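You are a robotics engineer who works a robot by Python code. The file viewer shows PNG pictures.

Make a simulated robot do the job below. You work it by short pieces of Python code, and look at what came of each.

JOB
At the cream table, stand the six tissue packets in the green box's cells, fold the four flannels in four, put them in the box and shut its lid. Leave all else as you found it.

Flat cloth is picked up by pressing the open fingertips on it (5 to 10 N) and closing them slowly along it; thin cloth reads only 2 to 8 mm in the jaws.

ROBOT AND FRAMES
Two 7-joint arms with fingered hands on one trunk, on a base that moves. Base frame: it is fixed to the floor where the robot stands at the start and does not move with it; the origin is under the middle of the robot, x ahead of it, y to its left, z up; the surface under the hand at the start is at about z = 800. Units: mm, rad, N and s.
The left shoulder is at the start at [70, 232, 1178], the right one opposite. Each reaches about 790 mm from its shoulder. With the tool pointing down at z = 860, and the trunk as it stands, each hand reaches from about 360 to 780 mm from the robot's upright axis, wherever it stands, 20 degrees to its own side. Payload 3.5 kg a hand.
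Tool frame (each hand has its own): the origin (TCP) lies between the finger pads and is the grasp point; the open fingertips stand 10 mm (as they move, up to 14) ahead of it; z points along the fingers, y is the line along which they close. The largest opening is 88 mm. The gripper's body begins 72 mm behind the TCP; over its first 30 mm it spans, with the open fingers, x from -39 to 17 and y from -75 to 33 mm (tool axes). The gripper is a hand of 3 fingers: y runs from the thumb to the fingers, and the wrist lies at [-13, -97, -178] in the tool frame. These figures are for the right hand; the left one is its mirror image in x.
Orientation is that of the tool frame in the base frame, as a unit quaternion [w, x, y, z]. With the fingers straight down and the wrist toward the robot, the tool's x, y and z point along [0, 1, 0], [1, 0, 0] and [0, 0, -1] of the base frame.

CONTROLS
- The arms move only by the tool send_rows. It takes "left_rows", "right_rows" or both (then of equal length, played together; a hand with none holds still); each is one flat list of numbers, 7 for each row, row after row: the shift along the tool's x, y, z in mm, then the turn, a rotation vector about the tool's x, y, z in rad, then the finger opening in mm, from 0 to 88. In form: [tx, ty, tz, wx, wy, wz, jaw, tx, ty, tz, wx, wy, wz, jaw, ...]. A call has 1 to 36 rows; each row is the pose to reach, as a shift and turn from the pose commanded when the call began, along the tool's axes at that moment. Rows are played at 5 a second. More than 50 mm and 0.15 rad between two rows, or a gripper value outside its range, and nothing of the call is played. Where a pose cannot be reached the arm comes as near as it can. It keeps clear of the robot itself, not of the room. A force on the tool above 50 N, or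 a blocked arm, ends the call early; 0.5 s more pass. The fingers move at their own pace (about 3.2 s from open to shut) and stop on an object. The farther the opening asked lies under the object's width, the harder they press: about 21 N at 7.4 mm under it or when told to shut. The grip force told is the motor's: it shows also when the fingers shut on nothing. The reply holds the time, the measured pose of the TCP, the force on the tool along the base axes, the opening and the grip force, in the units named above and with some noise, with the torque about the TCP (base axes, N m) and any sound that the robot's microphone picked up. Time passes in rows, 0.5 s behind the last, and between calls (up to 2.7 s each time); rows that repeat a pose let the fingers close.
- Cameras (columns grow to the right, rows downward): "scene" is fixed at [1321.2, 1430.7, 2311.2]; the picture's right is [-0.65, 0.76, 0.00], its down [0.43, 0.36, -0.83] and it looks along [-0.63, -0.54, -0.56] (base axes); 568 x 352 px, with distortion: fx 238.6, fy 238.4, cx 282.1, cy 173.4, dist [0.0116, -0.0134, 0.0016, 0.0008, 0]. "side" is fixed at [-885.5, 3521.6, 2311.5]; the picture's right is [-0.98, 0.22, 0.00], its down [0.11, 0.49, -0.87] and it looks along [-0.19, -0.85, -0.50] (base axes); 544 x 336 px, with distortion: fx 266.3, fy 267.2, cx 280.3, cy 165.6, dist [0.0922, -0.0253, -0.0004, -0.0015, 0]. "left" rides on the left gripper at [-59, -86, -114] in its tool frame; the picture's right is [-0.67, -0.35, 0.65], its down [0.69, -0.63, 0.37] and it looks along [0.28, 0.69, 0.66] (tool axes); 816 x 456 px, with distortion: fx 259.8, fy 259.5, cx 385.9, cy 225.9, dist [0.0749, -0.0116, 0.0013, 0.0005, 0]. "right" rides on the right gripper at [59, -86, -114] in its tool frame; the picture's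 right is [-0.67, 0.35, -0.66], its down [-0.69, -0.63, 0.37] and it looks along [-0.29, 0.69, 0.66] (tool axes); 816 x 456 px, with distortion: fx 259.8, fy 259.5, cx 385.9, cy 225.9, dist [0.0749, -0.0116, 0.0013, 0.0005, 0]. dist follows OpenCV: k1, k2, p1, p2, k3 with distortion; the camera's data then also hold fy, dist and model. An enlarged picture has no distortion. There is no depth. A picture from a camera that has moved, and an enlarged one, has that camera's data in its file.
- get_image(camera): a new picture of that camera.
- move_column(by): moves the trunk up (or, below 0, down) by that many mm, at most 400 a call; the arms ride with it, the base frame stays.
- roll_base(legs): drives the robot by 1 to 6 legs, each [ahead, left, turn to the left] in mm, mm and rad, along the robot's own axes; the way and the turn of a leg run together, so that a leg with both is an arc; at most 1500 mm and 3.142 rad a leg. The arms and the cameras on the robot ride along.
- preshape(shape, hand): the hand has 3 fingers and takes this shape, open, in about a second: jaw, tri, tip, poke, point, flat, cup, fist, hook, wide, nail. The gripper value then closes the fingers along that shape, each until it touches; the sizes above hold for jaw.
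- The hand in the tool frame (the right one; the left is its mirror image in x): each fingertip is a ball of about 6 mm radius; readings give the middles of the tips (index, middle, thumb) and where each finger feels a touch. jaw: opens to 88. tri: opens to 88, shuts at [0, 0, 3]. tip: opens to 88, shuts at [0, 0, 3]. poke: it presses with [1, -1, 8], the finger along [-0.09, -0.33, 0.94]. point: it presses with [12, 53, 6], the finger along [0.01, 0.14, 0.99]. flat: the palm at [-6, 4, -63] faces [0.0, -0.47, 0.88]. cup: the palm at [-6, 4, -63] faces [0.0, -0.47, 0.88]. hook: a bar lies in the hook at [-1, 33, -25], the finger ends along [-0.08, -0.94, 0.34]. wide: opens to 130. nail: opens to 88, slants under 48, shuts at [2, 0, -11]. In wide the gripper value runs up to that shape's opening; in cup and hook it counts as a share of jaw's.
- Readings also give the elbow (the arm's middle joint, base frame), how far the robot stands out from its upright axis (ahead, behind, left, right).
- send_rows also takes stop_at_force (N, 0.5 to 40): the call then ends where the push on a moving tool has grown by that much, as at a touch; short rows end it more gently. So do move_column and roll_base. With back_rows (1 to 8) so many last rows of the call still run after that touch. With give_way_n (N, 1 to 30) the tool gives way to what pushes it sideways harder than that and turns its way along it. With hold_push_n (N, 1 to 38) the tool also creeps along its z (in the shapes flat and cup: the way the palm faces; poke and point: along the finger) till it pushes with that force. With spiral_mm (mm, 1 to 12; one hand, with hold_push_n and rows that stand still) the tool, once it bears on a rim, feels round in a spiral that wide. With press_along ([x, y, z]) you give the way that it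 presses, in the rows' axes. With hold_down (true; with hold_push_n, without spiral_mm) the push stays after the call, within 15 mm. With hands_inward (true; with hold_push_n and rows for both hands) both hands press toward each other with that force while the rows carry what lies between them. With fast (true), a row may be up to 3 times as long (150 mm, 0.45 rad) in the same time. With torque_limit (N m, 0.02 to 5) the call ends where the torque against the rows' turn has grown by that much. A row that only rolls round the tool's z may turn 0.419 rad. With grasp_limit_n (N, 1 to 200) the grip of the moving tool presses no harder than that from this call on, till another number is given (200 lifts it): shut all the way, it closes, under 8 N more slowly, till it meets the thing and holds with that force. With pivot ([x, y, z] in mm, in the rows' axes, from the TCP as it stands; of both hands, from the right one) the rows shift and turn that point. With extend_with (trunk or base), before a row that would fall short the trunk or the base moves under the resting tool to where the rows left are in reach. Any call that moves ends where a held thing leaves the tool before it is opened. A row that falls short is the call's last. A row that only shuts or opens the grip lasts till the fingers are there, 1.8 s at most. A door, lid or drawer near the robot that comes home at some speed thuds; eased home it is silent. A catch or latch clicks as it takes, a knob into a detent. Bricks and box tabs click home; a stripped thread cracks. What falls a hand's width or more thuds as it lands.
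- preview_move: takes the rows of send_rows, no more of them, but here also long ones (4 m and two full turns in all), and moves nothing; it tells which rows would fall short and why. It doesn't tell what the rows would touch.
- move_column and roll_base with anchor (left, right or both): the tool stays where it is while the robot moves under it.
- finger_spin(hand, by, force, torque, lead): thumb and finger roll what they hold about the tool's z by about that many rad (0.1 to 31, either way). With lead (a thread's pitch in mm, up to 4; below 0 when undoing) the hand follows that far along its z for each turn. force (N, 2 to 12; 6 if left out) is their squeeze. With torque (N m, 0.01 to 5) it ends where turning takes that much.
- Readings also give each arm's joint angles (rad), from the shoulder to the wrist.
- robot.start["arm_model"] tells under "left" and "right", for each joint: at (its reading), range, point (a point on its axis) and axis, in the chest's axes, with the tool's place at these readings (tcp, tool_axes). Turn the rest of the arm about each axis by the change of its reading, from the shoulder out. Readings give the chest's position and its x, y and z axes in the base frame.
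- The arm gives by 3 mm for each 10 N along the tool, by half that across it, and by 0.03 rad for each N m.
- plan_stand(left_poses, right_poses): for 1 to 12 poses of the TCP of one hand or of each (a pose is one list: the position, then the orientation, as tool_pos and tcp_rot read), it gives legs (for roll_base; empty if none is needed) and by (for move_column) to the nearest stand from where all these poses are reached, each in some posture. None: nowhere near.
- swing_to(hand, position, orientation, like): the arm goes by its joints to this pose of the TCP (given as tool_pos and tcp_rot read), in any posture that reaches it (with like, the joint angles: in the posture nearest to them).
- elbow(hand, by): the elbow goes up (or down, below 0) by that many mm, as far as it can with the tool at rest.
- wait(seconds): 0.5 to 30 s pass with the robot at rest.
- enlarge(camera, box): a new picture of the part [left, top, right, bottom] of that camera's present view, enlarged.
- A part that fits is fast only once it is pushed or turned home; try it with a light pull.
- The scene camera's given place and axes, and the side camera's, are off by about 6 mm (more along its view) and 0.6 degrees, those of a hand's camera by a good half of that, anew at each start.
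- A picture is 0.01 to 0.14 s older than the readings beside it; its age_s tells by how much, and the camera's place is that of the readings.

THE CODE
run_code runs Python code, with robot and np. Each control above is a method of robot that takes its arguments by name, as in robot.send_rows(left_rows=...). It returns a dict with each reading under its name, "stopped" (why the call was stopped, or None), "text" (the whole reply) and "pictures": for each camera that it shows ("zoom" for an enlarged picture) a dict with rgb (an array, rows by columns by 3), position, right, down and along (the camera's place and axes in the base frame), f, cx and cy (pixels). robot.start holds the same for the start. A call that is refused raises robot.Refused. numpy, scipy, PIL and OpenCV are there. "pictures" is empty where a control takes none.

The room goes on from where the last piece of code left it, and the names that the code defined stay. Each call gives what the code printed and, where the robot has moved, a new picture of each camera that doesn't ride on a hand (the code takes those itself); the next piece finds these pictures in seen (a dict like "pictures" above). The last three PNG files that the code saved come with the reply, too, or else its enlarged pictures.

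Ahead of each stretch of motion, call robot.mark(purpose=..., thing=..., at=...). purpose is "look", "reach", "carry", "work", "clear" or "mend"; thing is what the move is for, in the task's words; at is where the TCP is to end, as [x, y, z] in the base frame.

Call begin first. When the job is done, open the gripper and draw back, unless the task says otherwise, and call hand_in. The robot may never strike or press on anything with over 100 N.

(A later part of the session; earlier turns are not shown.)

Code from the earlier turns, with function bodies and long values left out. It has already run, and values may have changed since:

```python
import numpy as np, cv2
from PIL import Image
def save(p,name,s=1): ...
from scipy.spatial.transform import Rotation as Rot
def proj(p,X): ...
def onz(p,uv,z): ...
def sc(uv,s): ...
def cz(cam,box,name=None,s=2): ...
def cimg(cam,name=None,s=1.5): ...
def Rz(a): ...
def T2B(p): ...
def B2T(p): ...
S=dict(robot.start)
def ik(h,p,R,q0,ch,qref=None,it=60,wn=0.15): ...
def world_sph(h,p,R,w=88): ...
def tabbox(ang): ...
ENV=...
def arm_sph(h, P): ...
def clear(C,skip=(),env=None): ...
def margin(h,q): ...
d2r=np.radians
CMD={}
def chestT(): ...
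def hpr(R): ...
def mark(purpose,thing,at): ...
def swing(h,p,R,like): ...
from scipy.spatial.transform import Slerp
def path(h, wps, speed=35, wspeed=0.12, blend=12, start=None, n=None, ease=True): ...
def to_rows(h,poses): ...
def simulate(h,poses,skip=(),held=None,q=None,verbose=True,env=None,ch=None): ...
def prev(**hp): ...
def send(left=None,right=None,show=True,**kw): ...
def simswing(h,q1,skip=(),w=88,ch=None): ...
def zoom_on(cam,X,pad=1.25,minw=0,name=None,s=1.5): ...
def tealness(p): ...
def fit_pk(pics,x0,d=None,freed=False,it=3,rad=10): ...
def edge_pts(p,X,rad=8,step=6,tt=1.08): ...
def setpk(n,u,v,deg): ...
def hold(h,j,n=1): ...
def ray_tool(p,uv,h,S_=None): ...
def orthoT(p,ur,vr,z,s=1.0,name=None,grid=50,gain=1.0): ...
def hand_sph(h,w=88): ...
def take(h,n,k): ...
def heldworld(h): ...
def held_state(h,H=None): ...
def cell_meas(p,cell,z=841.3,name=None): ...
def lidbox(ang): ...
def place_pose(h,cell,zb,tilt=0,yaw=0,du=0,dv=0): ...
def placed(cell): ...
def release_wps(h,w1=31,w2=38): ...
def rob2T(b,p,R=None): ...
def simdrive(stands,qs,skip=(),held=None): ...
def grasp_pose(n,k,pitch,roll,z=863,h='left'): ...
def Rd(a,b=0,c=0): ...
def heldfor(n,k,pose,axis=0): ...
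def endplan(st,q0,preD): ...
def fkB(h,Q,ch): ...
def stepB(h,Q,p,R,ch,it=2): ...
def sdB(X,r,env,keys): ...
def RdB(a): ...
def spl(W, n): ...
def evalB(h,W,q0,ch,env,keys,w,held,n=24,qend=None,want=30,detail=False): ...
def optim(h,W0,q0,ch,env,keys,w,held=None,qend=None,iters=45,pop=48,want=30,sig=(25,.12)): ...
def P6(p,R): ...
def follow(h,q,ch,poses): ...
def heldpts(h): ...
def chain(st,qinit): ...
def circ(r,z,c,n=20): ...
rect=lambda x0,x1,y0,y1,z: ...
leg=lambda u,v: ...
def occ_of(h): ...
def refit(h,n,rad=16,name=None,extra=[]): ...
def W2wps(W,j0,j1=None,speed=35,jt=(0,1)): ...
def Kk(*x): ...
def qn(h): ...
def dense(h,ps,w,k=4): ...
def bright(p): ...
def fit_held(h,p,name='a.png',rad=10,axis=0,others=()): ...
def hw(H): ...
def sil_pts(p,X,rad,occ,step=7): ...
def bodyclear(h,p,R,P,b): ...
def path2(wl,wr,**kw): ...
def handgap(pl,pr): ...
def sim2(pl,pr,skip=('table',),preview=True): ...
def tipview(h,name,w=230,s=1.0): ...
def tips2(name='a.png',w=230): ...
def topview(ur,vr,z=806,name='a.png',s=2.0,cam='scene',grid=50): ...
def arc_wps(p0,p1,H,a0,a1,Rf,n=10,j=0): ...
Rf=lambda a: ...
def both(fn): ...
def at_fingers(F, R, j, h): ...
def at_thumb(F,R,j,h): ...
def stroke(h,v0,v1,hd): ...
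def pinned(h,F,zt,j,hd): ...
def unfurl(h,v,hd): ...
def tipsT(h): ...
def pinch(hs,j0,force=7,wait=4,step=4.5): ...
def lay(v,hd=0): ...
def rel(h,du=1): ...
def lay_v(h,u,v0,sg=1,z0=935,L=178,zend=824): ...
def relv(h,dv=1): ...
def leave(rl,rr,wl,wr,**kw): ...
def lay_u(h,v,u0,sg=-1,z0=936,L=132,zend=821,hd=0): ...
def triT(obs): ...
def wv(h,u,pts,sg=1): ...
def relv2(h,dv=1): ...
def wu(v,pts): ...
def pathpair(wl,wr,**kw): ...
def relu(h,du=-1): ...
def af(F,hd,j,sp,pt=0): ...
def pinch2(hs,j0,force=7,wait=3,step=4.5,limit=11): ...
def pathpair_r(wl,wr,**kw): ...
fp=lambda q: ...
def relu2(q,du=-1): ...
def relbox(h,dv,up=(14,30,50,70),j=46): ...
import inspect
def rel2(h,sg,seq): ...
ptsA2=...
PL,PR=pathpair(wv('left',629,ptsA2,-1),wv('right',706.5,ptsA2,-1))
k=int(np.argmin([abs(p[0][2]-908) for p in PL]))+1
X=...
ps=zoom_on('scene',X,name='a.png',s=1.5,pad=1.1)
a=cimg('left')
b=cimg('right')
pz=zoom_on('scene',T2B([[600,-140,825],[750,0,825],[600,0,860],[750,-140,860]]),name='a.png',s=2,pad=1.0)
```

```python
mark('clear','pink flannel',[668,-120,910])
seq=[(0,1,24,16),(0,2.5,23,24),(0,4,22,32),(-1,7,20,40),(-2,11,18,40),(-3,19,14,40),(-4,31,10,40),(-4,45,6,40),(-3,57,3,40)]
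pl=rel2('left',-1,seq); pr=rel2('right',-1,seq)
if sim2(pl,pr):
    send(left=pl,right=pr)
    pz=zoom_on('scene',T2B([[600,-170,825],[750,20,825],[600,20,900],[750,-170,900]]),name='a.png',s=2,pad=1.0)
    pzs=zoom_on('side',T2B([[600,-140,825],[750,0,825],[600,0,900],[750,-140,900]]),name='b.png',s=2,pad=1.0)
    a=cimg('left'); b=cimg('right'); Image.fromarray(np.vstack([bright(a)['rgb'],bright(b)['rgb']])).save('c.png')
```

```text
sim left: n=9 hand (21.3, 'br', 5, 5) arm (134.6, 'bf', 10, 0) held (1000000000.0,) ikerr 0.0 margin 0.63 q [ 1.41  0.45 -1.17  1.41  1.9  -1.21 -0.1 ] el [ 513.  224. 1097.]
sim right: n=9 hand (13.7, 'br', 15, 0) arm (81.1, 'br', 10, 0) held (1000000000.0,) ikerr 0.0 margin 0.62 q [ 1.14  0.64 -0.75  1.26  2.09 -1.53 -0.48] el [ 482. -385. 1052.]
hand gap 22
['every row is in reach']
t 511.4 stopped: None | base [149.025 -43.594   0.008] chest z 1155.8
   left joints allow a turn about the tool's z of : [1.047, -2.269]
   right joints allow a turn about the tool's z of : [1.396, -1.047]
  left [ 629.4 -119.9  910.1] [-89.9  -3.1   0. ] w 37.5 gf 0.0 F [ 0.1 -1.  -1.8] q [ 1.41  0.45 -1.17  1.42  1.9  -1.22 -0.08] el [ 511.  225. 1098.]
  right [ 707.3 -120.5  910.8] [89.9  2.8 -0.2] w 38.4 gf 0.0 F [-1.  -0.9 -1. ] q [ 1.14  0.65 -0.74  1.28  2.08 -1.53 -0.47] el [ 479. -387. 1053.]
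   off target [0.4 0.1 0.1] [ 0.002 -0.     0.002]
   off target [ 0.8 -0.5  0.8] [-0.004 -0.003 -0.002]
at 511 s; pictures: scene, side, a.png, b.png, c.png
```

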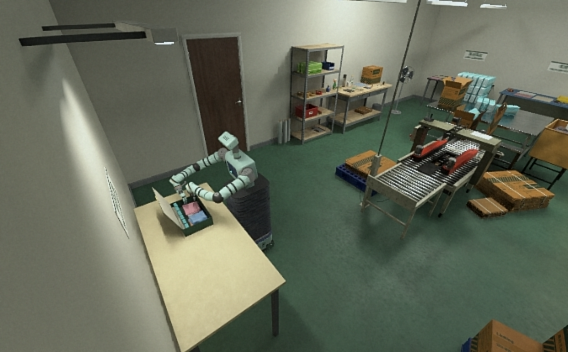

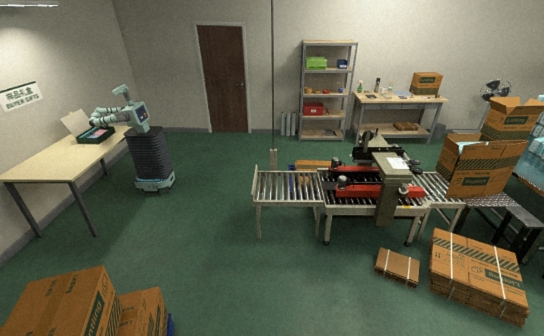

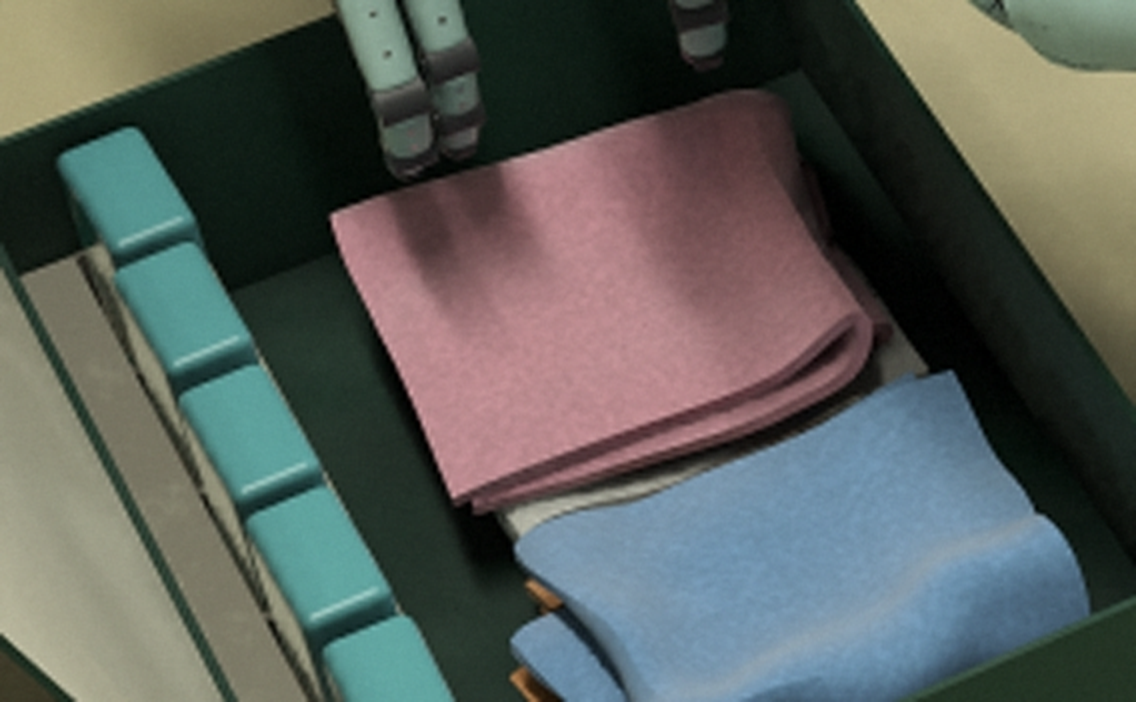

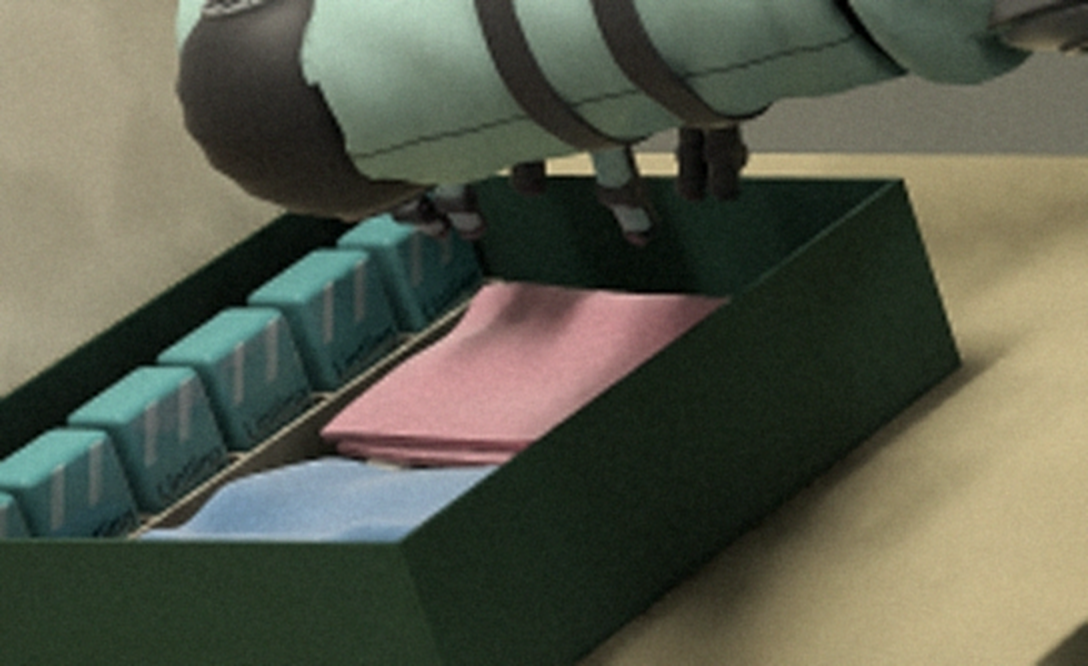

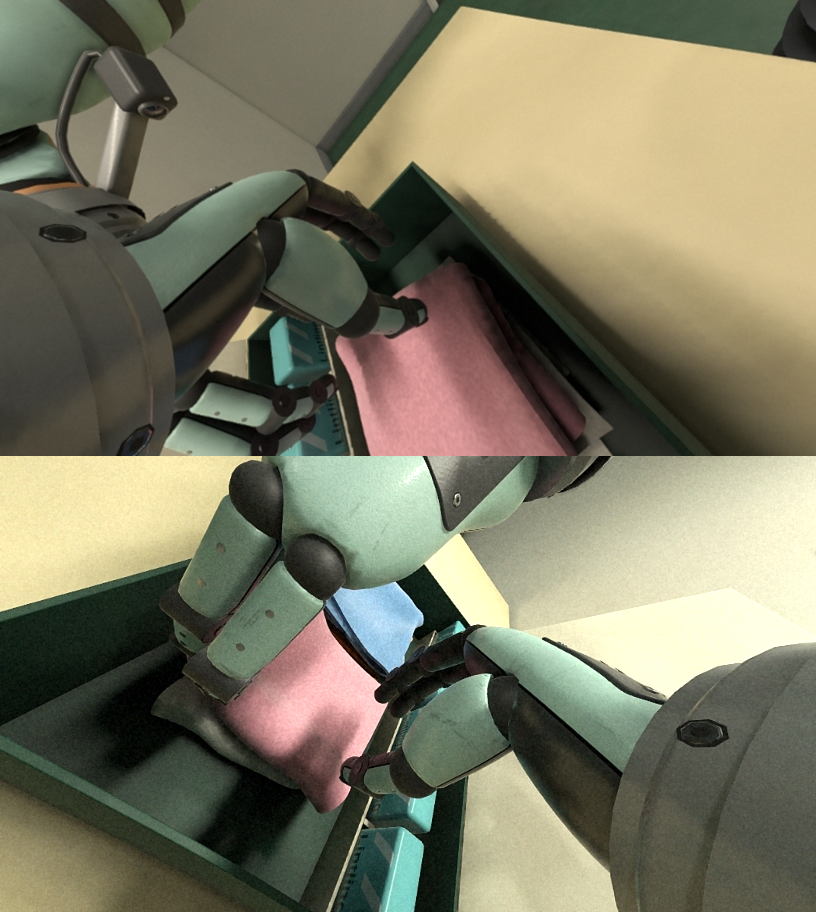

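```python
Xt=T2B([[880,-70,1080],[930,50,1150],[880,50,1150],[930,-70,1080]])
t1=zoom_on('scene',Xt,name='a.png',s=1.5,pad=1.3); t2=zoom_on('side',Xt,name='b.png',s=1.5,pad=1.6)
t3=zoom_on('side',T2B([[560,-200,802],[930,180,1150],[560,180,802],[930,-200,1150],[930,180,802]]),name='c.png',s=2,pad=1.1)
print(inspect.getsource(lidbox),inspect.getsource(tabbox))
for h in('left','right'):
    p=cimg(h); print(h,proj(p,T2B([[909,-10,1134]])))
```

```text
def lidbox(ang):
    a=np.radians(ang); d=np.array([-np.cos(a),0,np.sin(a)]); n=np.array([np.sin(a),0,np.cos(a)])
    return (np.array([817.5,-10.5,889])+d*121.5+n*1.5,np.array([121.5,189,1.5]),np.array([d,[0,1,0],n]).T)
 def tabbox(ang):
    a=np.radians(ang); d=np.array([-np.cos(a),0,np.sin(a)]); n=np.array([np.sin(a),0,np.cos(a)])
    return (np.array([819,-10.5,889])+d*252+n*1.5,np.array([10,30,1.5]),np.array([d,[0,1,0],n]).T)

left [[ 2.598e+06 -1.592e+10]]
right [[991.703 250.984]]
at 511 s; pictures: a.png, b.png, c.png
```

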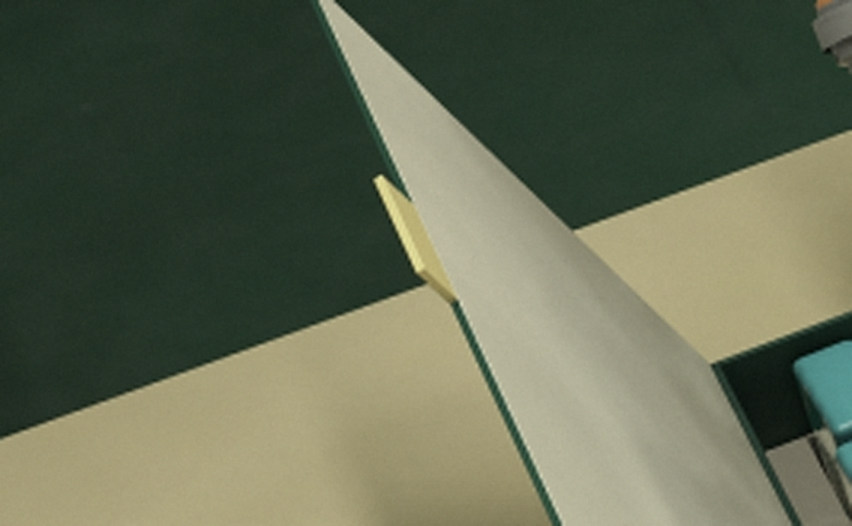

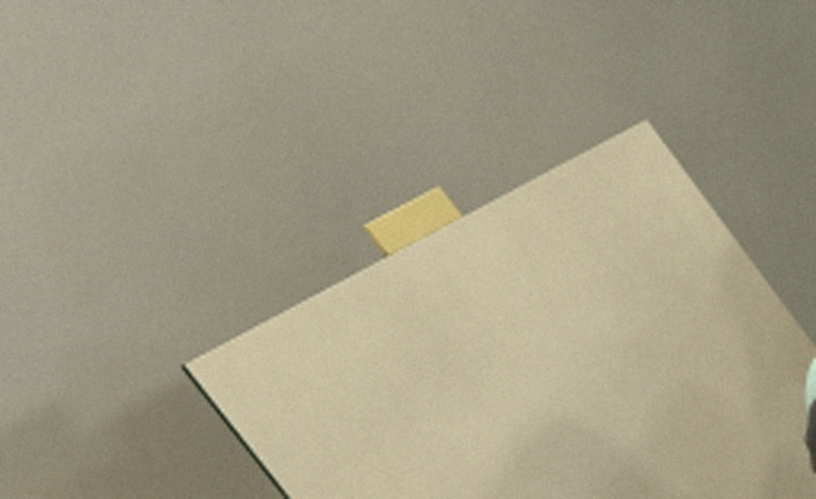

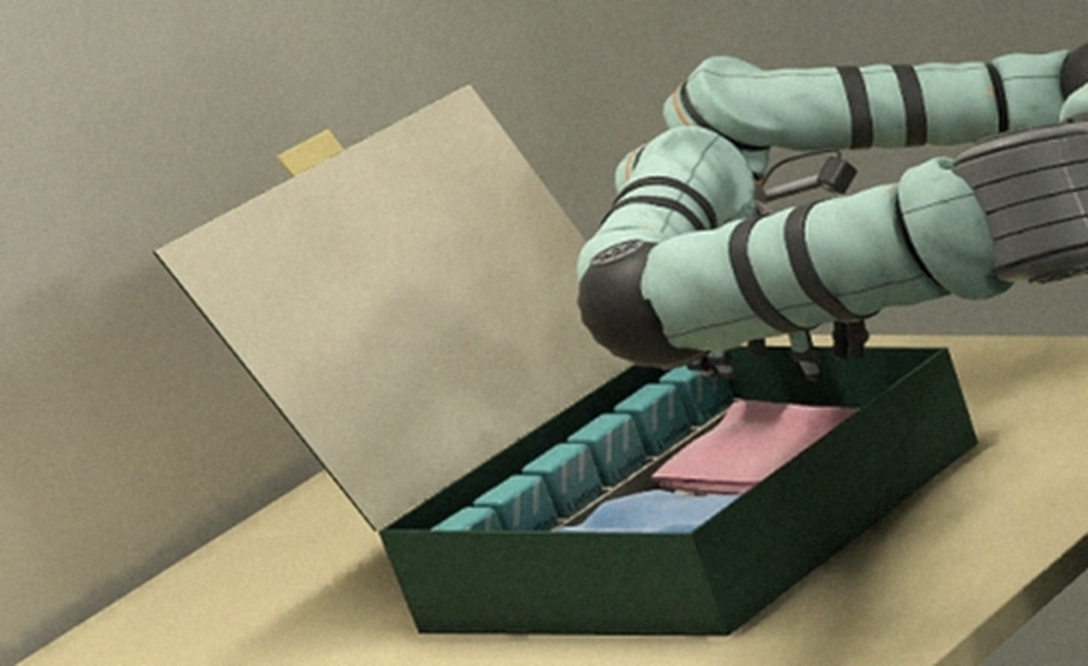

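```python
print('tab tip L',triT([(t1,sc((422,270),1.5)),(t2,sc((366,225),1.5))]))
print('tab tip R',triT([(t1,sc((381,176),1.5)),(t2,sc((440,186),1.5))]))
print('tab root L',triT([(t1,sc((456,300),1.5)),(t2,sc((389,254),1.5))]))
print('tab root R',triT([(t1,sc((411,203),1.5)),(t2,sc((462,215),1.5))]))
t4=zoom_on('scene',T2B([[560,-200,802],[930,180,1150],[560,180,802],[930,-200,1150],[930,180,802]]),name='a.png',s=2,pad=1.05)
```

```text
tab tip L (array([ 911.5,   18.6, 1133.2]), array([0.5, 0.5]))
tab tip R (array([ 910.6,  -40.9, 1133.6]), array([0.5, 0.5]))
tab root L (array([ 905.2,   18.8, 1117.3]), array([0.5, 0.5]))
tab root R (array([ 905.1,  -42. , 1117.6]), array([0.1, 0.1]))
at 511 s; pictures: a.png
```

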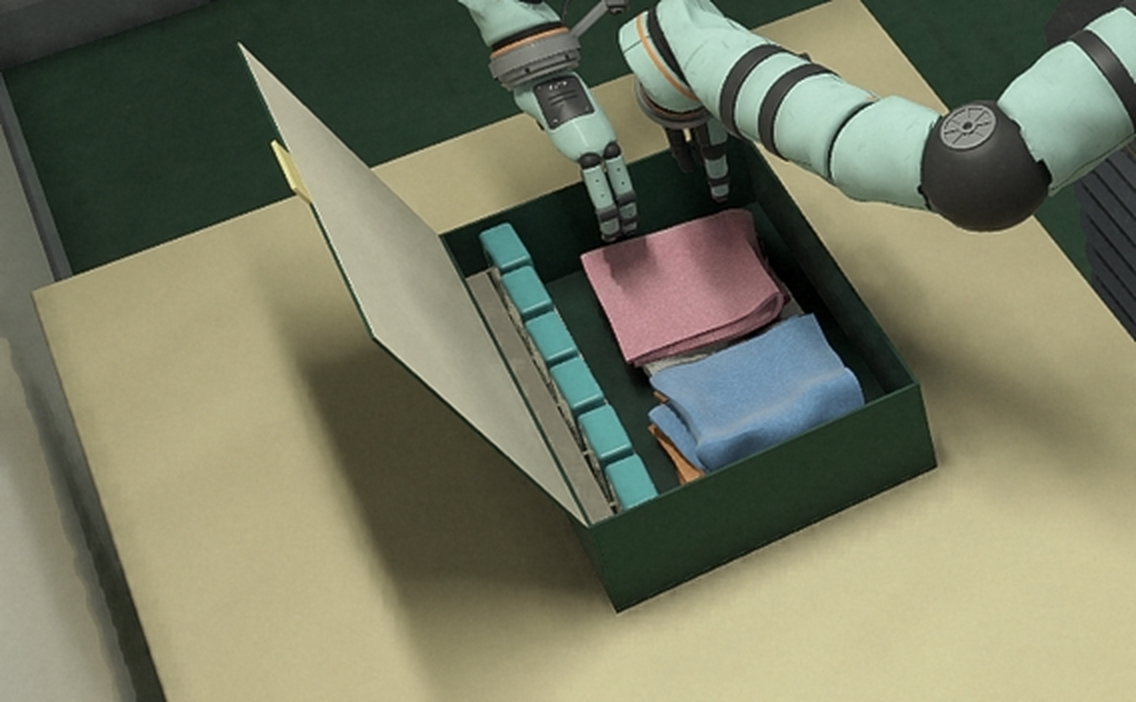

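```python
for nm,s_,d_ in (('lid tip L',(375,336),(156,250)),('lid tip R',(239,42),(471,85)),('hinge L',(589,527),(381,531)),('front L top',(919,382),(693,533)),('front L bot',(936,465),(730,634)),('back L bot',(618,612),(420,632))):
    print(nm,triT([(t4,sc(s_,2)),(t3,sc(d_,2))]))
print(world_sph('right',np.zeros(3),np.eye(3),20).round())
m=robot.start['arm_model']['right']; print(m)
print(chestT())
```

```text
lid tip L (array([ 905.1,  177.8, 1117.1]), array([0.3, 0.3]))
lid tip R (array([ 903.5, -201.1, 1115.8]), array([0.3, 0.3]))
hinge L (array([821.8, 176. , 887.8]), array([0., 0.]))
front L top (array([580. , 177.5, 888.7]), array([0., 0.]))
front L bot (array([580.4, 176.2, 801.3]), array([0.1, 0.1]))
back L bot (array([821.1, 178. , 802.1]), array([0.1, 0.1]))
[[   5.   16.    3.    6.]
 [  -9.   16.    3.    6.]
 [   0.  -16.    2.    6.]
 [   5.   27.   -3.    6.]
 [   5.   33.  -12.    7.]
 [   5.   39.  -22.    8.]
 [   6.   32.  -45.   10.]
 [   7.   22.  -68.   13.]
 [ -10.   27.   -3.    6.]
 [ -10.   33.  -12.    7.]
 [ -10.   39.  -22.    8.]
 [ -12.   32.  -45.   10.]
 [ -14.   22.  -68.   13.]
 [   0.  -29.  -19.    8.]
 [   0.  -32.  -45.   13.]
 [   0.  -28.  -72.   18.]
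 [ -10.    0.  -85.   27.]
 [ -12.  -25. -100.   32.]
 [ -13.  -55. -122.   42.]
 [ -13.  -78. -152.   45.]
 [ -13.  -97. -178.   50.]
 [  59.  -92. -120.   25.]
 [  30.  -95. -145.   18.]]
{'at': [0.52849, 2.29284, -0.11572, 1.97641, 2.37661, -1.15907, 0.77929], 'range': [[-1.15192, 2.96706], [-0.40143, 2.56563], [-2.56563, 2.56563], [0.03491, 2.51327], [-2.86234, 2.86234], [-2.86234, 2.86234], [-3.00197, 3.00197]], 'point': [[37.1, -172.1, 1.1], [47.2, -238.7, 3.7], [28.4, -307.9, 58.6], [10.8, -467.3, 198.5], [99.6, -452.7, 231.6], [278.1, -380.3, 257.8], [316.8, -380.3, 218.7]], 'axis': [[-0.0008, -0.9551, 0.2963], [-0.8624, -0.1493, -0.4836], [-0.208, -0.7665, 0.6076], [-0.3588, 0.6377, 0.6816], [0.9182, 0.3724, 0.1349], [0.784, -0.6164, 0.073], [0.7038, -0.0004, -0.7104]], 'slides': [False, False, False, False, False, False, False], 'tcp': [398.1, -367.7, 94.6], 'tool_axes': [[0.0004, 1.0, -0.0001], [0.9909, -0.0004, 0.1345], [0.1345, -0.0001, -0.9909]]}
(array([ 162.417,  -41.62 , 1155.8  ]), array([[ 0.991, -0.006,  0.135],
       [ 0.006,  1.   ,  0.   ],
       [-0.135,  0.   ,  0.991]]))
at 511 s; pictures: none, as the robot has not moved
```

```python
pl_=cimg('left'); pr_=cimg('right')
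print('front R top (left cam)',B2T(onz(pl_,(413,162),888.7)), 'rim pt',B2T(onz(pl_,(700,452),888.7)))
cz('left',[380,130,460,200],'a.png',1.2); cz('left',[600,350,760,456],'b.png',1.2)
HG=np.array([821.5,-11,888.5])
def lidax(th):
    a=np.radians(th); return np.array([-np.cos(a),0,np.sin(a)]),np.array([np.sin(a),0,np.cos(a)])
def lidenv(th):
    d,n=lidax(th); R=np.array([d,[0,1,0],n]).T
    E={k:v for k,v in ENV.items() if k not in('lid','tab')}
    E['lid']=(HG+d*121.8+n*1.7,np.array([121.8,189.5,1.7]),R); E['tab']=(HG+d*252.3+n*1.9,np.array([9,30,1.9]),R)
    return E
def tipsL(h,w):
    s=1 if h=='right' else -1
    return np.array([[5*s,w/2+6,3],[-9*s,w/2+6,3],[0,-w/2-6.5,2.5]])
def Rlid(h,p,al,hd=0):
    # pitch p about the hinge axis, roll al about the pinch axis, then heading
    s=1 if h=='right' else -1
    y=np.array([np.cos(d2r(p)),0,np.sin(d2r(p))]); z0=np.array([np.sin(d2r(p)),0,-np.cos(d2r(p))])
    z=np.cos(d2r(al))*z0+np.sin(d2r(al))*np.array([0,s,0]); R=np.array([np.cross(y,z),y,z]).T
    return Rz(d2r(hd*s))@R
def cage(h,th,R,w,rmax=252.5,gap=0,v=-11):
    d,n=lidax(th); T=tipsL(h,w)@R.T
    p=HG+n*(3.8+6+gap-(T[:2]@n).min())+d*(rmax-(T@d).max()); p[1]=v-T[:,1].mean()
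    c=-( (p+T[2]-HG)@n+6)
    return p,c,((p+T-HG)@d).round(1)
ch=chestT()
for h in('right','left'):
  for (p0,a0,h0),(p1,a1,h1) in [((25,40,0),(45,0,45)),((25,40,0),(45,15,45)),((25,30,0),(45,0,55)),((20,50,0),(45,20,40)),((30,30,5),(48,0,40))]:
    q=None; o=[]
    for th in (110,90,70,50,30,15,0):
        s=(110-th)/110; R=Rlid(h,p0+(p1-p0)*s,a0+(a1-a0)*s,h0+(h1-h0)*s); p,c,r=cage(h,th,R,20)
        q,e,er,P=ik(h,p,R,np.array(S[h+'_joint angles']) if q is None else q,ch,it=100)
        o.append((th,round(e+er*300),round(margin(h,q),2),round(np.linalg.norm(P[5]-P[1])),round(c,1)))
    print(h,(p0,a0,h0),(p1,a1,h1),o,q.round(2),P[3].round(),P[5].round())
```

```text
front R top (left cam) [[ 580.477 -196.035  888.7  ]] rim pt [[578.508 -15.501 888.7  ]]
right (25, 40, 0) (45, 0, 45) [(110, 0, np.float64(0.83), 556, np.float64(5.2)), (90, 0, np.float64(1.05), 481, np.float64(10.7)), (70, 0, np.float64(0.67), 402, np.float64(13.3)), (50, 0, np.float64(0.37), 331, np.float64(13.4)), (30, 0, np.float64(0.22), 294, np.float64(11.5)), (15, 0, np.float64(0.24), 301, np.float64(9.3)), (0, 0, np.float64(0.38), 335, np.float64(6.8))] [ 0.68  0.73 -1.14  2.13 -0.32 -0.74  1.51] [ 378. -439.  957.] [ 448. -160.  946.]
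right (25, 40, 0) (45, 15, 45) [(110, 0, np.float64(0.83), 556, np.float64(5.2)), (90, 0, np.float64(1.05), 482, np.float64(10.6)), (70, 0, np.float64(0.69), 406, np.float64(13.3)), (50, 0, np.float64(0.4), 340, np.float64(13.5)), (30, 0, np.float64(0.28), 310, np.float64(11.9)), (15, 0, np.float64(0.32), 321, np.float64(9.6)), (0, 0, np.float64(0.48), 357, np.float64(5.2))] [ 0.6   0.74 -0.97  2.04 -0.03 -0.3   1.16] [ 361. -448.  950.] [ 485. -189.  941.]
right (25, 30, 0) (45, 0, 55) [(110, 0, np.float64(0.79), 556, np.float64(5.7)), (90, 0, np.float64(0.99), 481, np.float64(10.7)), (70, 0, np.float64(0.68), 403, np.float64(12.6)), (50, 0, np.float64(0.38), 335, np.float64(12.1)), (30, 0, np.float64(0.24), 301, np.float64(10.2)), (15, 0, np.float64(0.28), 309, np.float64(8.5)), (0, 0, np.float64(0.43), 348, np.float64(6.8))] [ 0.62  0.74 -1.01  2.08 -0.1  -0.4   1.1 ] [ 364. -447.  952.] [ 474. -181.  946.]
right (20, 50, 0) (45, 20, 40) [(110, 0, np.float64(0.74), 566, np.float64(6.8)), (90, 0, np.float64(1.12), 491, np.float64(11.7)), (70, 0, np.float64(0.73), 413, np.float64(14.0)), (50, 0, np.float64(0.43), 345, np.float64(14.1)), (30, 0, np.float64(0.3), 314, np.float64(12.4)), (15, 0, np.float64(0.34), 323, np.float64(9.0)), (0, 0, np.float64(0.48), 358, np.float64(4.7))] [ 0.59  0.74 -0.98  2.03 -0.15 -0.3   1.33] [ 359. -447.  949.] [ 483. -188.  938.]
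right (30, 30, 5) (48, 0, 40) [(110, 0, np.float64(0.8), 554, np.float64(3.0)), (90, 0, np.float64(0.99), 476, np.float64(9.0)), (70, 0, np.float64(0.64), 394, np.float64(12.5)), (50, 0, np.float64(0.34), 324, np.float64(13.5)), (30, 0, np.float64(0.2), 290, np.float64(12.5)), (15, 0, np.float64(0.24), 300, np.float64(10.6)), (0, 0, np.float64(0.39), 337, np.float64(8.0))] [ 0.6   0.67 -1.12  2.12 -0.43 -0.82  1.56] [ 361. -428.  936.] [ 433. -150.  935.]
left (25, 40, 0) (45, 0, 45) [(110, 0, np.float64(0.93), 547, np.float64(5.2)), (90, 0, np.float64(1.02), 470, np.float64(10.7)), (70, 0, np.float64(0.61), 388, np.float64(13.3)), (50, 0, np.float64(0.3), 315, np.float64(13.4)), (30, 0, np.float64(0.15), 277, np.float64(11.5)), (15, 0, np.float64(0.18), 284, np.float64(9.3)), (0, 0, np.float64(0.33), 321, np.float64(6.8))] [ 0.6   0.91 -1.08  2.19 -0.41 -0.58  1.57] [347. 405. 980.] [448. 138. 946.]
left (25, 40, 0) (45, 15, 45) [(110, 0, np.float64(0.93), 547, np.float64(5.2)), (90, 0, np.float64(1.03), 472, np.float64(10.6)), (70, 0, np.float64(0.64), 395, np.float64(13.3)), (50, 0, np.float64(0.35), 328, np.float64(13.5)), (30, 0, np.float64(0.23), 298, np.float64(11.9)), (15, 0, np.float64(0.28), 311, np.float64(9.6)), (0, 0, np.float64(0.44), 350, np.float64(5.2))] [ 0.54  0.91 -0.92  2.07 -0.09 -0.14  1.2 ] [335. 409. 976.] [485. 167. 941.]
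left (25, 30, 0) (45, 0, 55) [(110, 0, np.float64(0.96), 544, np.float64(5.7)), (90, 0, np.float64(1.01), 468, np.float64(10.7)), (70, 0, np.float64(0.62), 389, np.float64(12.6)), (50, 0, np.float64(0.32), 319, np.float64(12.1)), (30, 0, np.float64(0.18), 285, np.float64(10.2)), (15, 0, np.float64(0.23), 297, np.float64(8.5)), (0, 0, np.float64(0.4), 338, np.float64(6.8))] [ 0.57  0.92 -0.97  2.12 -0.23 -0.25  1.22] [339. 411. 980.] [474. 159. 946.]
left (20, 50, 0) (45, 20, 40) [(110, 0, np.float64(0.81), 559, np.float64(6.8)), (90, 0, np.float64(1.09), 483, np.float64(11.7)), (70, 0, np.float64(0.68), 404, np.float64(14.0)), (50, 0, np.float64(0.38), 335, np.float64(14.1)), (30, 0, np.float64(0.26), 304, np.float64(12.4)), (15, 0, np.float64(0.3), 314, np.float64(9.0)), (0, 0, np.float64(0.45), 351, np.float64(4.7))] [ 0.52  0.89 -0.9   2.07 -0.12 -0.14  1.27] [329. 407. 969.] [483. 166. 938.]
left (30, 30, 5) (48, 0, 40) [(110, 0, np.float64(0.96), 544, np.float64(3.0)), (90, 0, np.float64(0.98), 463, np.float64(9.0)), (70, 0, np.float64(0.57), 379, np.float64(12.5)), (50, 0, np.float64(0.26), 305, np.float64(13.5)), (30, 0, np.float64(0.12), 269, np.float64(12.5)), (15, 0, np.float64(0.17), 281, np.float64(10.6)), (0, 0, np.float64(0.32), 321, np.float64(8.0))] [ 0.55  0.86 -1.07  2.19 -0.53 -0.69  1.65] [335. 397. 962.] [433. 128. 935.]
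at 511 s; pictures: a.png, b.png
```

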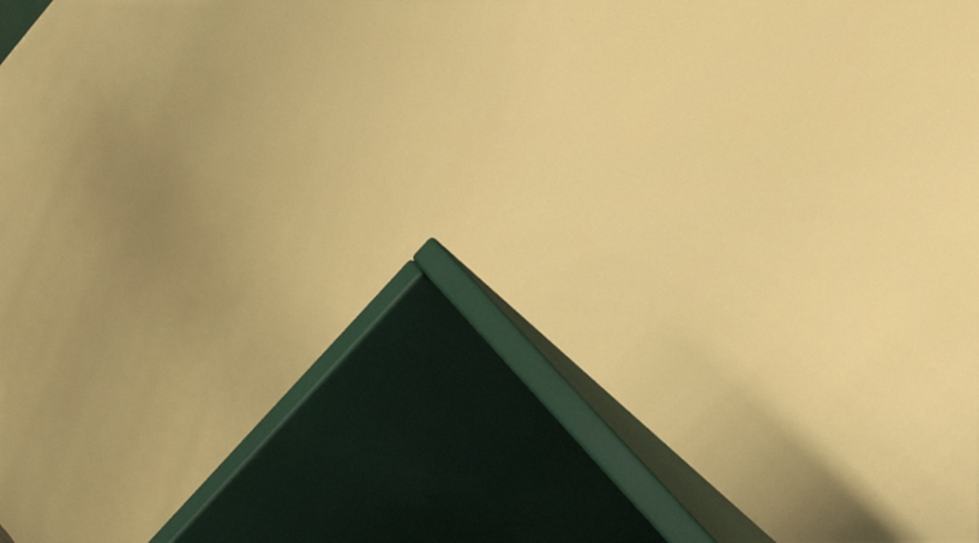

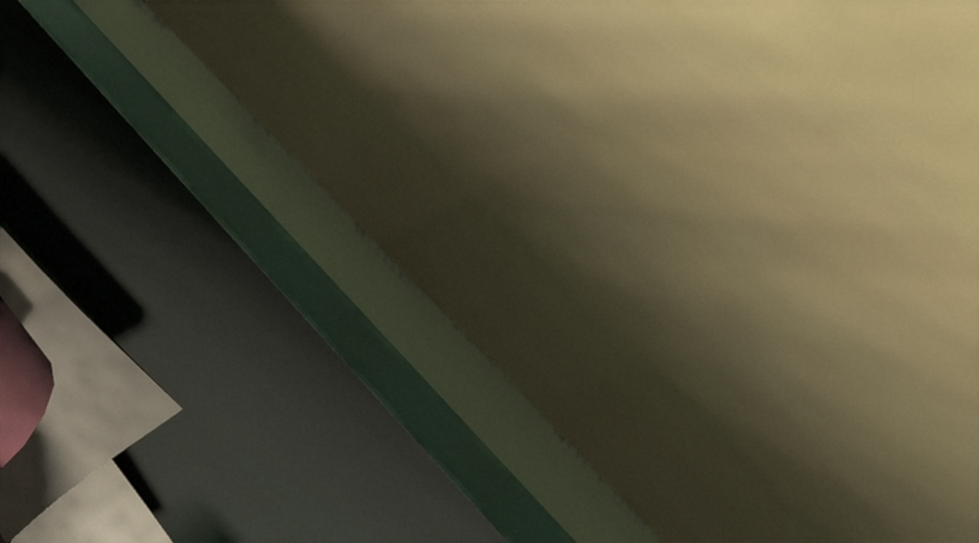

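```python
def Rth(th):
    ks=[0,50,110]; f=lambda a:np.interp(th,ks,a)
    return Rlid('right',f([45,35,25]),f([3,28,40]),f([46,24,0]))
ENV.update(lidenv(110))
R0=Rth(110); d0,n0=lidax(110)
W1,_,r1=cage('right',110,R0,44,rmax=288,gap=8); print(W1,r1)
W0=W1-n0*75+d0*2
Rmid=Slerp([0,1],Rot.from_matrix([CMD['right'][1],R0]))
wr=[(np.array([712,-118,955]),Rmid(.08).as_matrix(),40,25),(np.array([745,-85,1075]),Rmid(.55).as_matrix(),44,40),(W0,R0,44,36),(W1,R0,44,22)]
pr=path('right',wr)
wl=[(np.array([626,-105,950]),Rd(-90,0),40,25),(np.array([610,60,975]),Rd(-72,3),50,40),(np.array([600,300,965]),Rd(-48,5),50,36)]
pl=path('left',wl,n=len(pr))
print(len(pr)); ok=sim2(pl,pr)
q=simulate('right',pr,('table',),verbose=False)
for th in (110,100,90,80,70,60,50,40,30,20,10,5,0):
    R=Rth(th); p,c,r=cage('right',th,R,20); q,e,er,P=ik('right',p,R,q,ch)
    E=lidenv(th); Sx=world_sph('right',p,R,20)
    print(th,p.round(),round(c,1),r,q.round(2),round(e,1),clear(Sx[3:],(),E),clear(arm_sph('right',P),(),E)[:2])
```

```text
[ 911.739  -11.8   1140.38 ] [288.  281.6 246. ]
19
sim left: n=19 hand (42.9, 'bf', 0, 0) arm (165.2, 'bf', 8, 0) held (1000000000.0,) ikerr 0.0 margin 0.47 q [ 0.74  1.73 -0.79  1.95  2.28 -0.76 -0.42] el [ 274.  490. 1204.]
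sim right: n=19 hand (13.6, 'tab', 2, 18) arm (139.9, 'lid', 10, 18) held (1000000000.0,) ikerr 0.0 margin 0.73 q [ 1.57  0.37 -0.7   0.77  1.2  -0.69  0.88] el [ 525. -270. 1148.]
hand gap 22
['every row is in reach']
110 [ 903.  -12. 1115.] 5.2 [252.5 246.1 227.5] [ 1.49  0.4  -0.72  0.87  1.12 -0.67  0.97] 0.0 (4.3, 'tab', 0) (136.3, 'lid')
100 [ 861.  -12. 1128.] 8.3 [252.5 245.7 231. ] [ 1.42  0.5  -0.73  1.17  1.06 -0.78  1.13] 0.0 (5.8, 'tab', 0) (129.2, 'lid')
90 [ 818.  -12. 1133.] 10.7 [252.5 245.3 234.8] [ 1.36  0.58 -0.72  1.42  1.03 -0.87  1.22] 0.0 (7.3, 'tab', 0) (122.5, 'lid')
80 [ 775.  -13. 1131.] 12.4 [252.5 244.7 238.9] [ 1.29  0.65 -0.71  1.63  1.   -0.93  1.29] 0.0 (8.7, 'tab', 0) (116.2, 'lid')
70 [ 733.  -13. 1121.] 13.4 [252.5 244.2 243. ] [ 1.22  0.7  -0.71  1.81  0.96 -0.96  1.33] 0.0 (9.8, 'tab', 0) (110.3, 'lid')
60 [ 693.  -13. 1103.] 13.8 [252.5 243.6 247. ] [ 1.14  0.73 -0.71  1.97  0.9  -0.98  1.36] 0.0 (10.7, 'tab', 0) (104.8, 'lid')
50 [ 657.  -14. 1079.] 13.6 [252.5 242.9 250.8] [ 1.04  0.75 -0.72  2.1   0.82 -0.97  1.35] 0.0 (11.4, 'tab', 0) (99.7, 'lid')
40 [ 627.  -14. 1048.] 12.8 [250.7 241.  252.5] [ 0.94  0.74 -0.75  2.2   0.68 -0.98  1.33] 0.0 (11.8, 'tab', 0) (98.8, 'lid')
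30 [ 604.  -14. 1012.] 11.6 [247.5 237.6 252.5] [ 0.83  0.73 -0.8   2.25  0.52 -0.94  1.28] 0.0 (11.8, 'tab', 10) (97.5, 'lid')
20 [588. -14. 972.] 10.2 [244.7 234.6 252.5] [ 0.71  0.71 -0.86  2.25  0.34 -0.85  1.2 ] 0.0 (8.2, 'tab', 10) (97.0, 'lid')
10 [578. -14. 931.] 8.7 [242.3 232.  252.5] [ 0.6   0.68 -0.9   2.21  0.14 -0.71  1.13] 0.0 (4.6, 'tab', 10) (93.7, 'table')
5 [576. -14. 910.] 7.8 [241.1 230.7 252.5] [ 0.55  0.67 -0.92  2.16  0.04 -0.63  1.09] 0.0 (2.8, 'tab', 10) (87.8, 'table')
0 [576. -14. 889.] 6.5 [240.  229.6 252.5] [ 0.5   0.65 -0.92  2.11 -0.07 -0.54  1.06] 0.0 (0.9, 'tab', 10) (83.9, 'table')
at 511 s; pictures: scene, side
```

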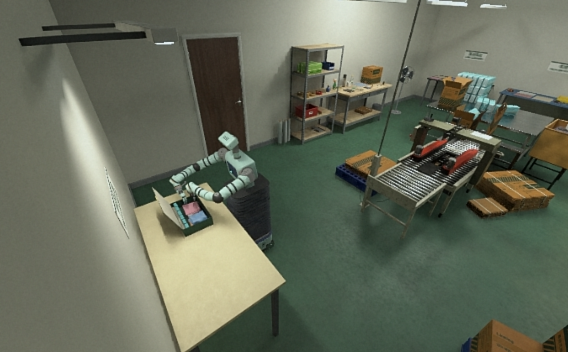

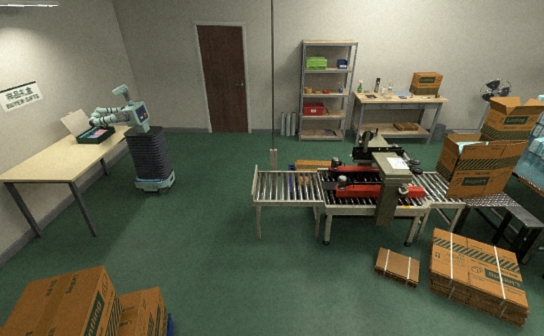

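```python
mark('reach','lid of the green box',[903,-12,1115])
if ok:
    send(left=pl,right=pr)
    b=cimg('right'); save(bright(b),'a.png',1.4)
    pb=zoom_on('scene',T2B([[577,-200,802],[819,178,802],[577,178,889],[819,-200,889]]),name='b.png',s=2,pad=1.05)
    Xt=T2B([[860,-70,1080],[960,50,1200],[860,50,1200],[960,-70,1080]])
    t1=zoom_on('scene',Xt,s=1,pad=1.3); t2=zoom_on('side',Xt,s=1,pad=1.6)
    Image.fromarray(np.hstack([t1['rgb'][:330],t2['rgb'][:330]])).save('c.png')
    print(tipsT('right'))
```

```text
t 516.3 stopped: None | base [149.122 -43.572   0.008] chest z 1156.0
   left joints allow a turn about the tool's z of : [1.222, -0.175]
   right joints allow a turn about the tool's z of : [0.873, 0.0]
  left [599.8 299.8 965.5] [-48.2   4.9   0.1] w 49.6 gf 0.0 F [1.3 0.1 0. ] q [ 0.75  1.74 -0.8   1.97  2.27 -0.76 -0.41] el [ 270.  490. 1208.]
  right [ 911.8  -12.2 1140.6] [-0.1 25.  39.9] w 42.6 gf 0.0 F [-0.4  1.4  2. ] q [ 1.56  0.38 -0.7   0.79  1.19 -0.7   0.9 ] el [ 523. -274. 1148.]
   off target [-0.2 -0.2  0.5] [ 0.003 -0.001 -0.003]
   off target [ 0.1 -0.4  0.2] [-0.002  0.    -0.003]
[[ 935.7   -6.2 1152.8]
 [ 940.5  -17.1 1145.2]
 [ 887.4  -10.  1126.5]]
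at 516 s; pictures: scene, side, a.png, b.png, c.png
```

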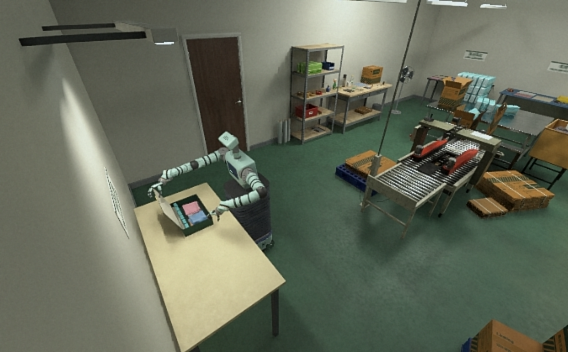

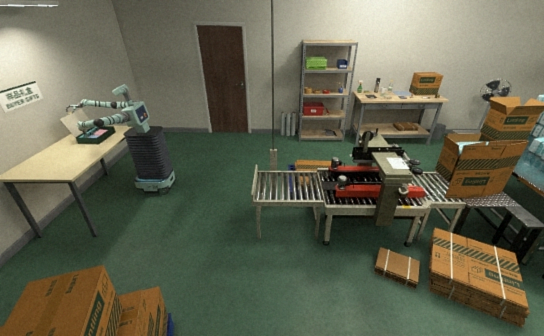

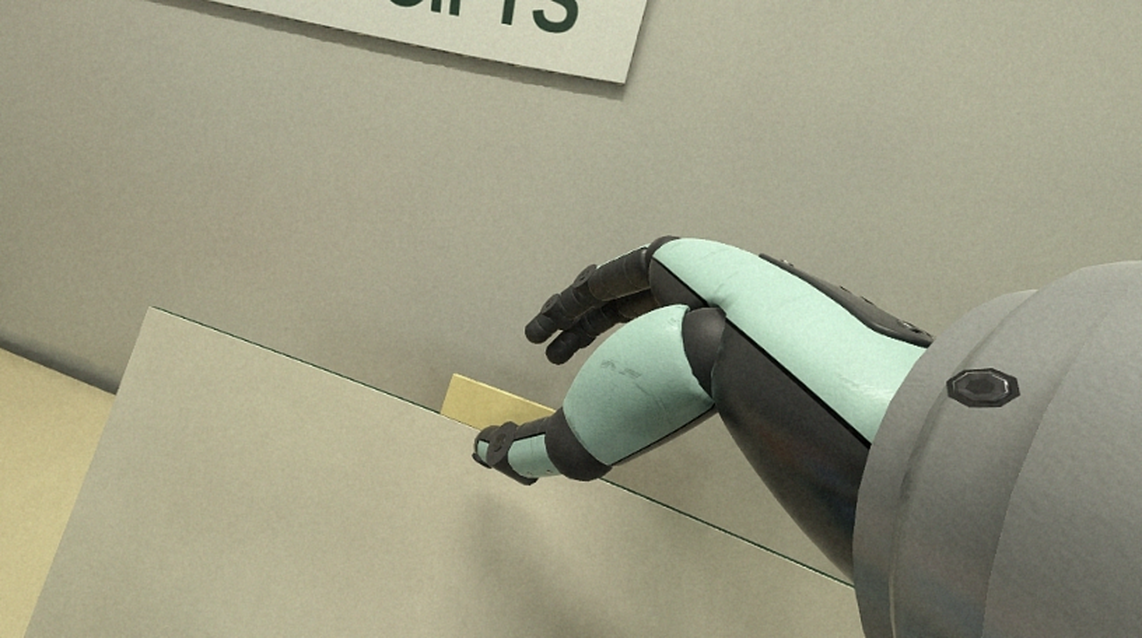

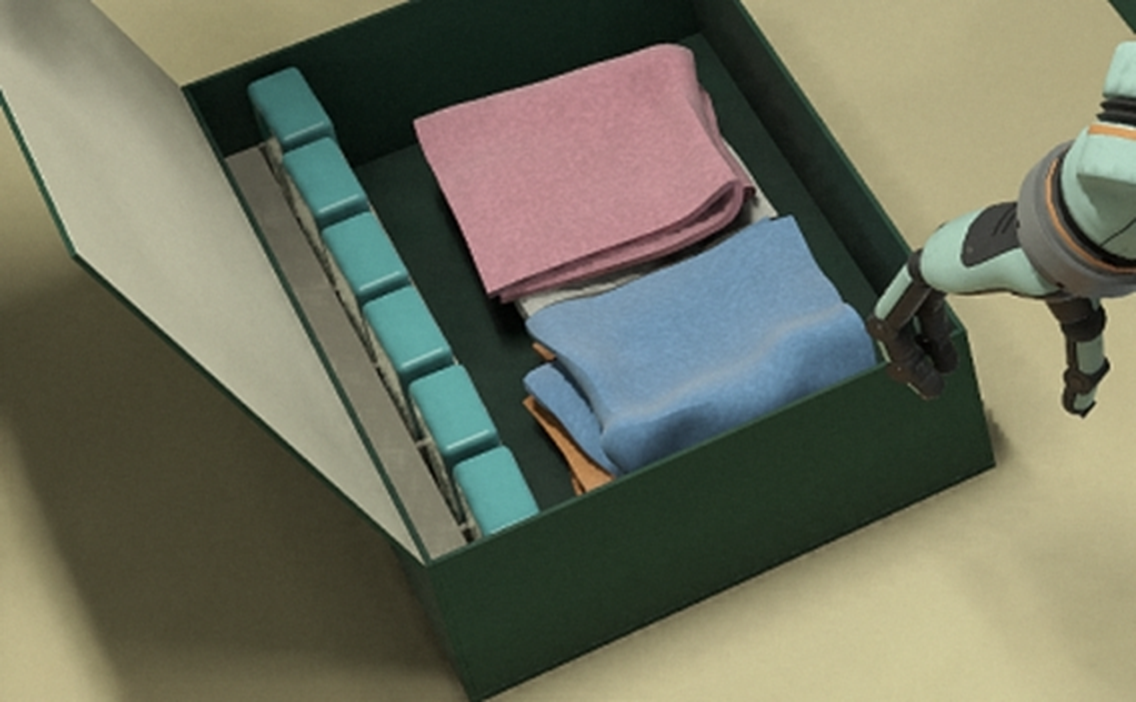

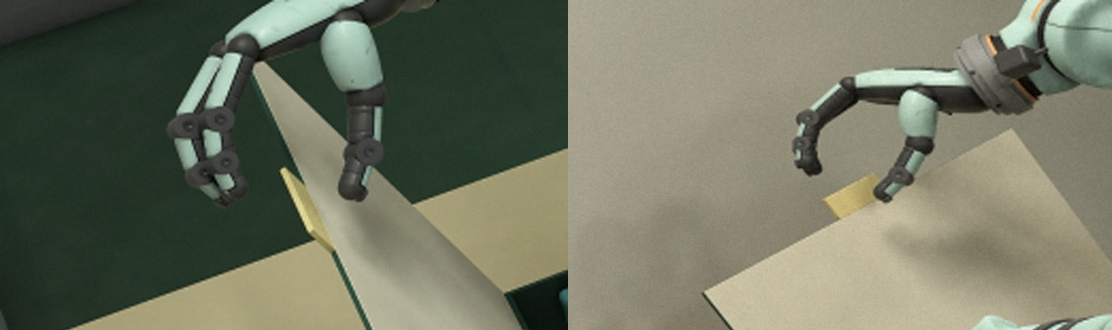

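```python
Xc=T2B([[580,-200,805],[819,178,805],[580,178,889],[819,-200,889],[580,178,805],[819,178,889]])
a=cimg('left'); print(proj(a,Xc).round())
la=zoom_on('left',Xc,pad=1.05); save(bright(la),'a.png',1.5)
sd=zoom_on('side',Xc,name='b.png',s=2,pad=1.05)
sb=zoom_on('scene',T2B([[600,-30,825],[755,130,825],[600,130,870],[755,-30,870]]),name='c.png',s=2,pad=1.0)
print('tab L tip by right+side',triT([(b,sc((454,374),1.4)),(t2,(823-568,199))]))
print('lid tip L',triT([(b,sc((151,307),1.4)),(t2,(706-568,292))]))
```

```text
[[546. -14.]
 [380. 231.]
 [499. 163.]
 [394.  42.]
 [534. 207.]
 [342. 209.]]
tab L tip by right+side (array([ 912.2,   19.2, 1133.8]), array([0.3, 0.3]))
lid tip L (array([ 904.9,  176.8, 1116.9]), array([0.8, 0.8]))
at 516 s; pictures: a.png, b.png, c.png
```

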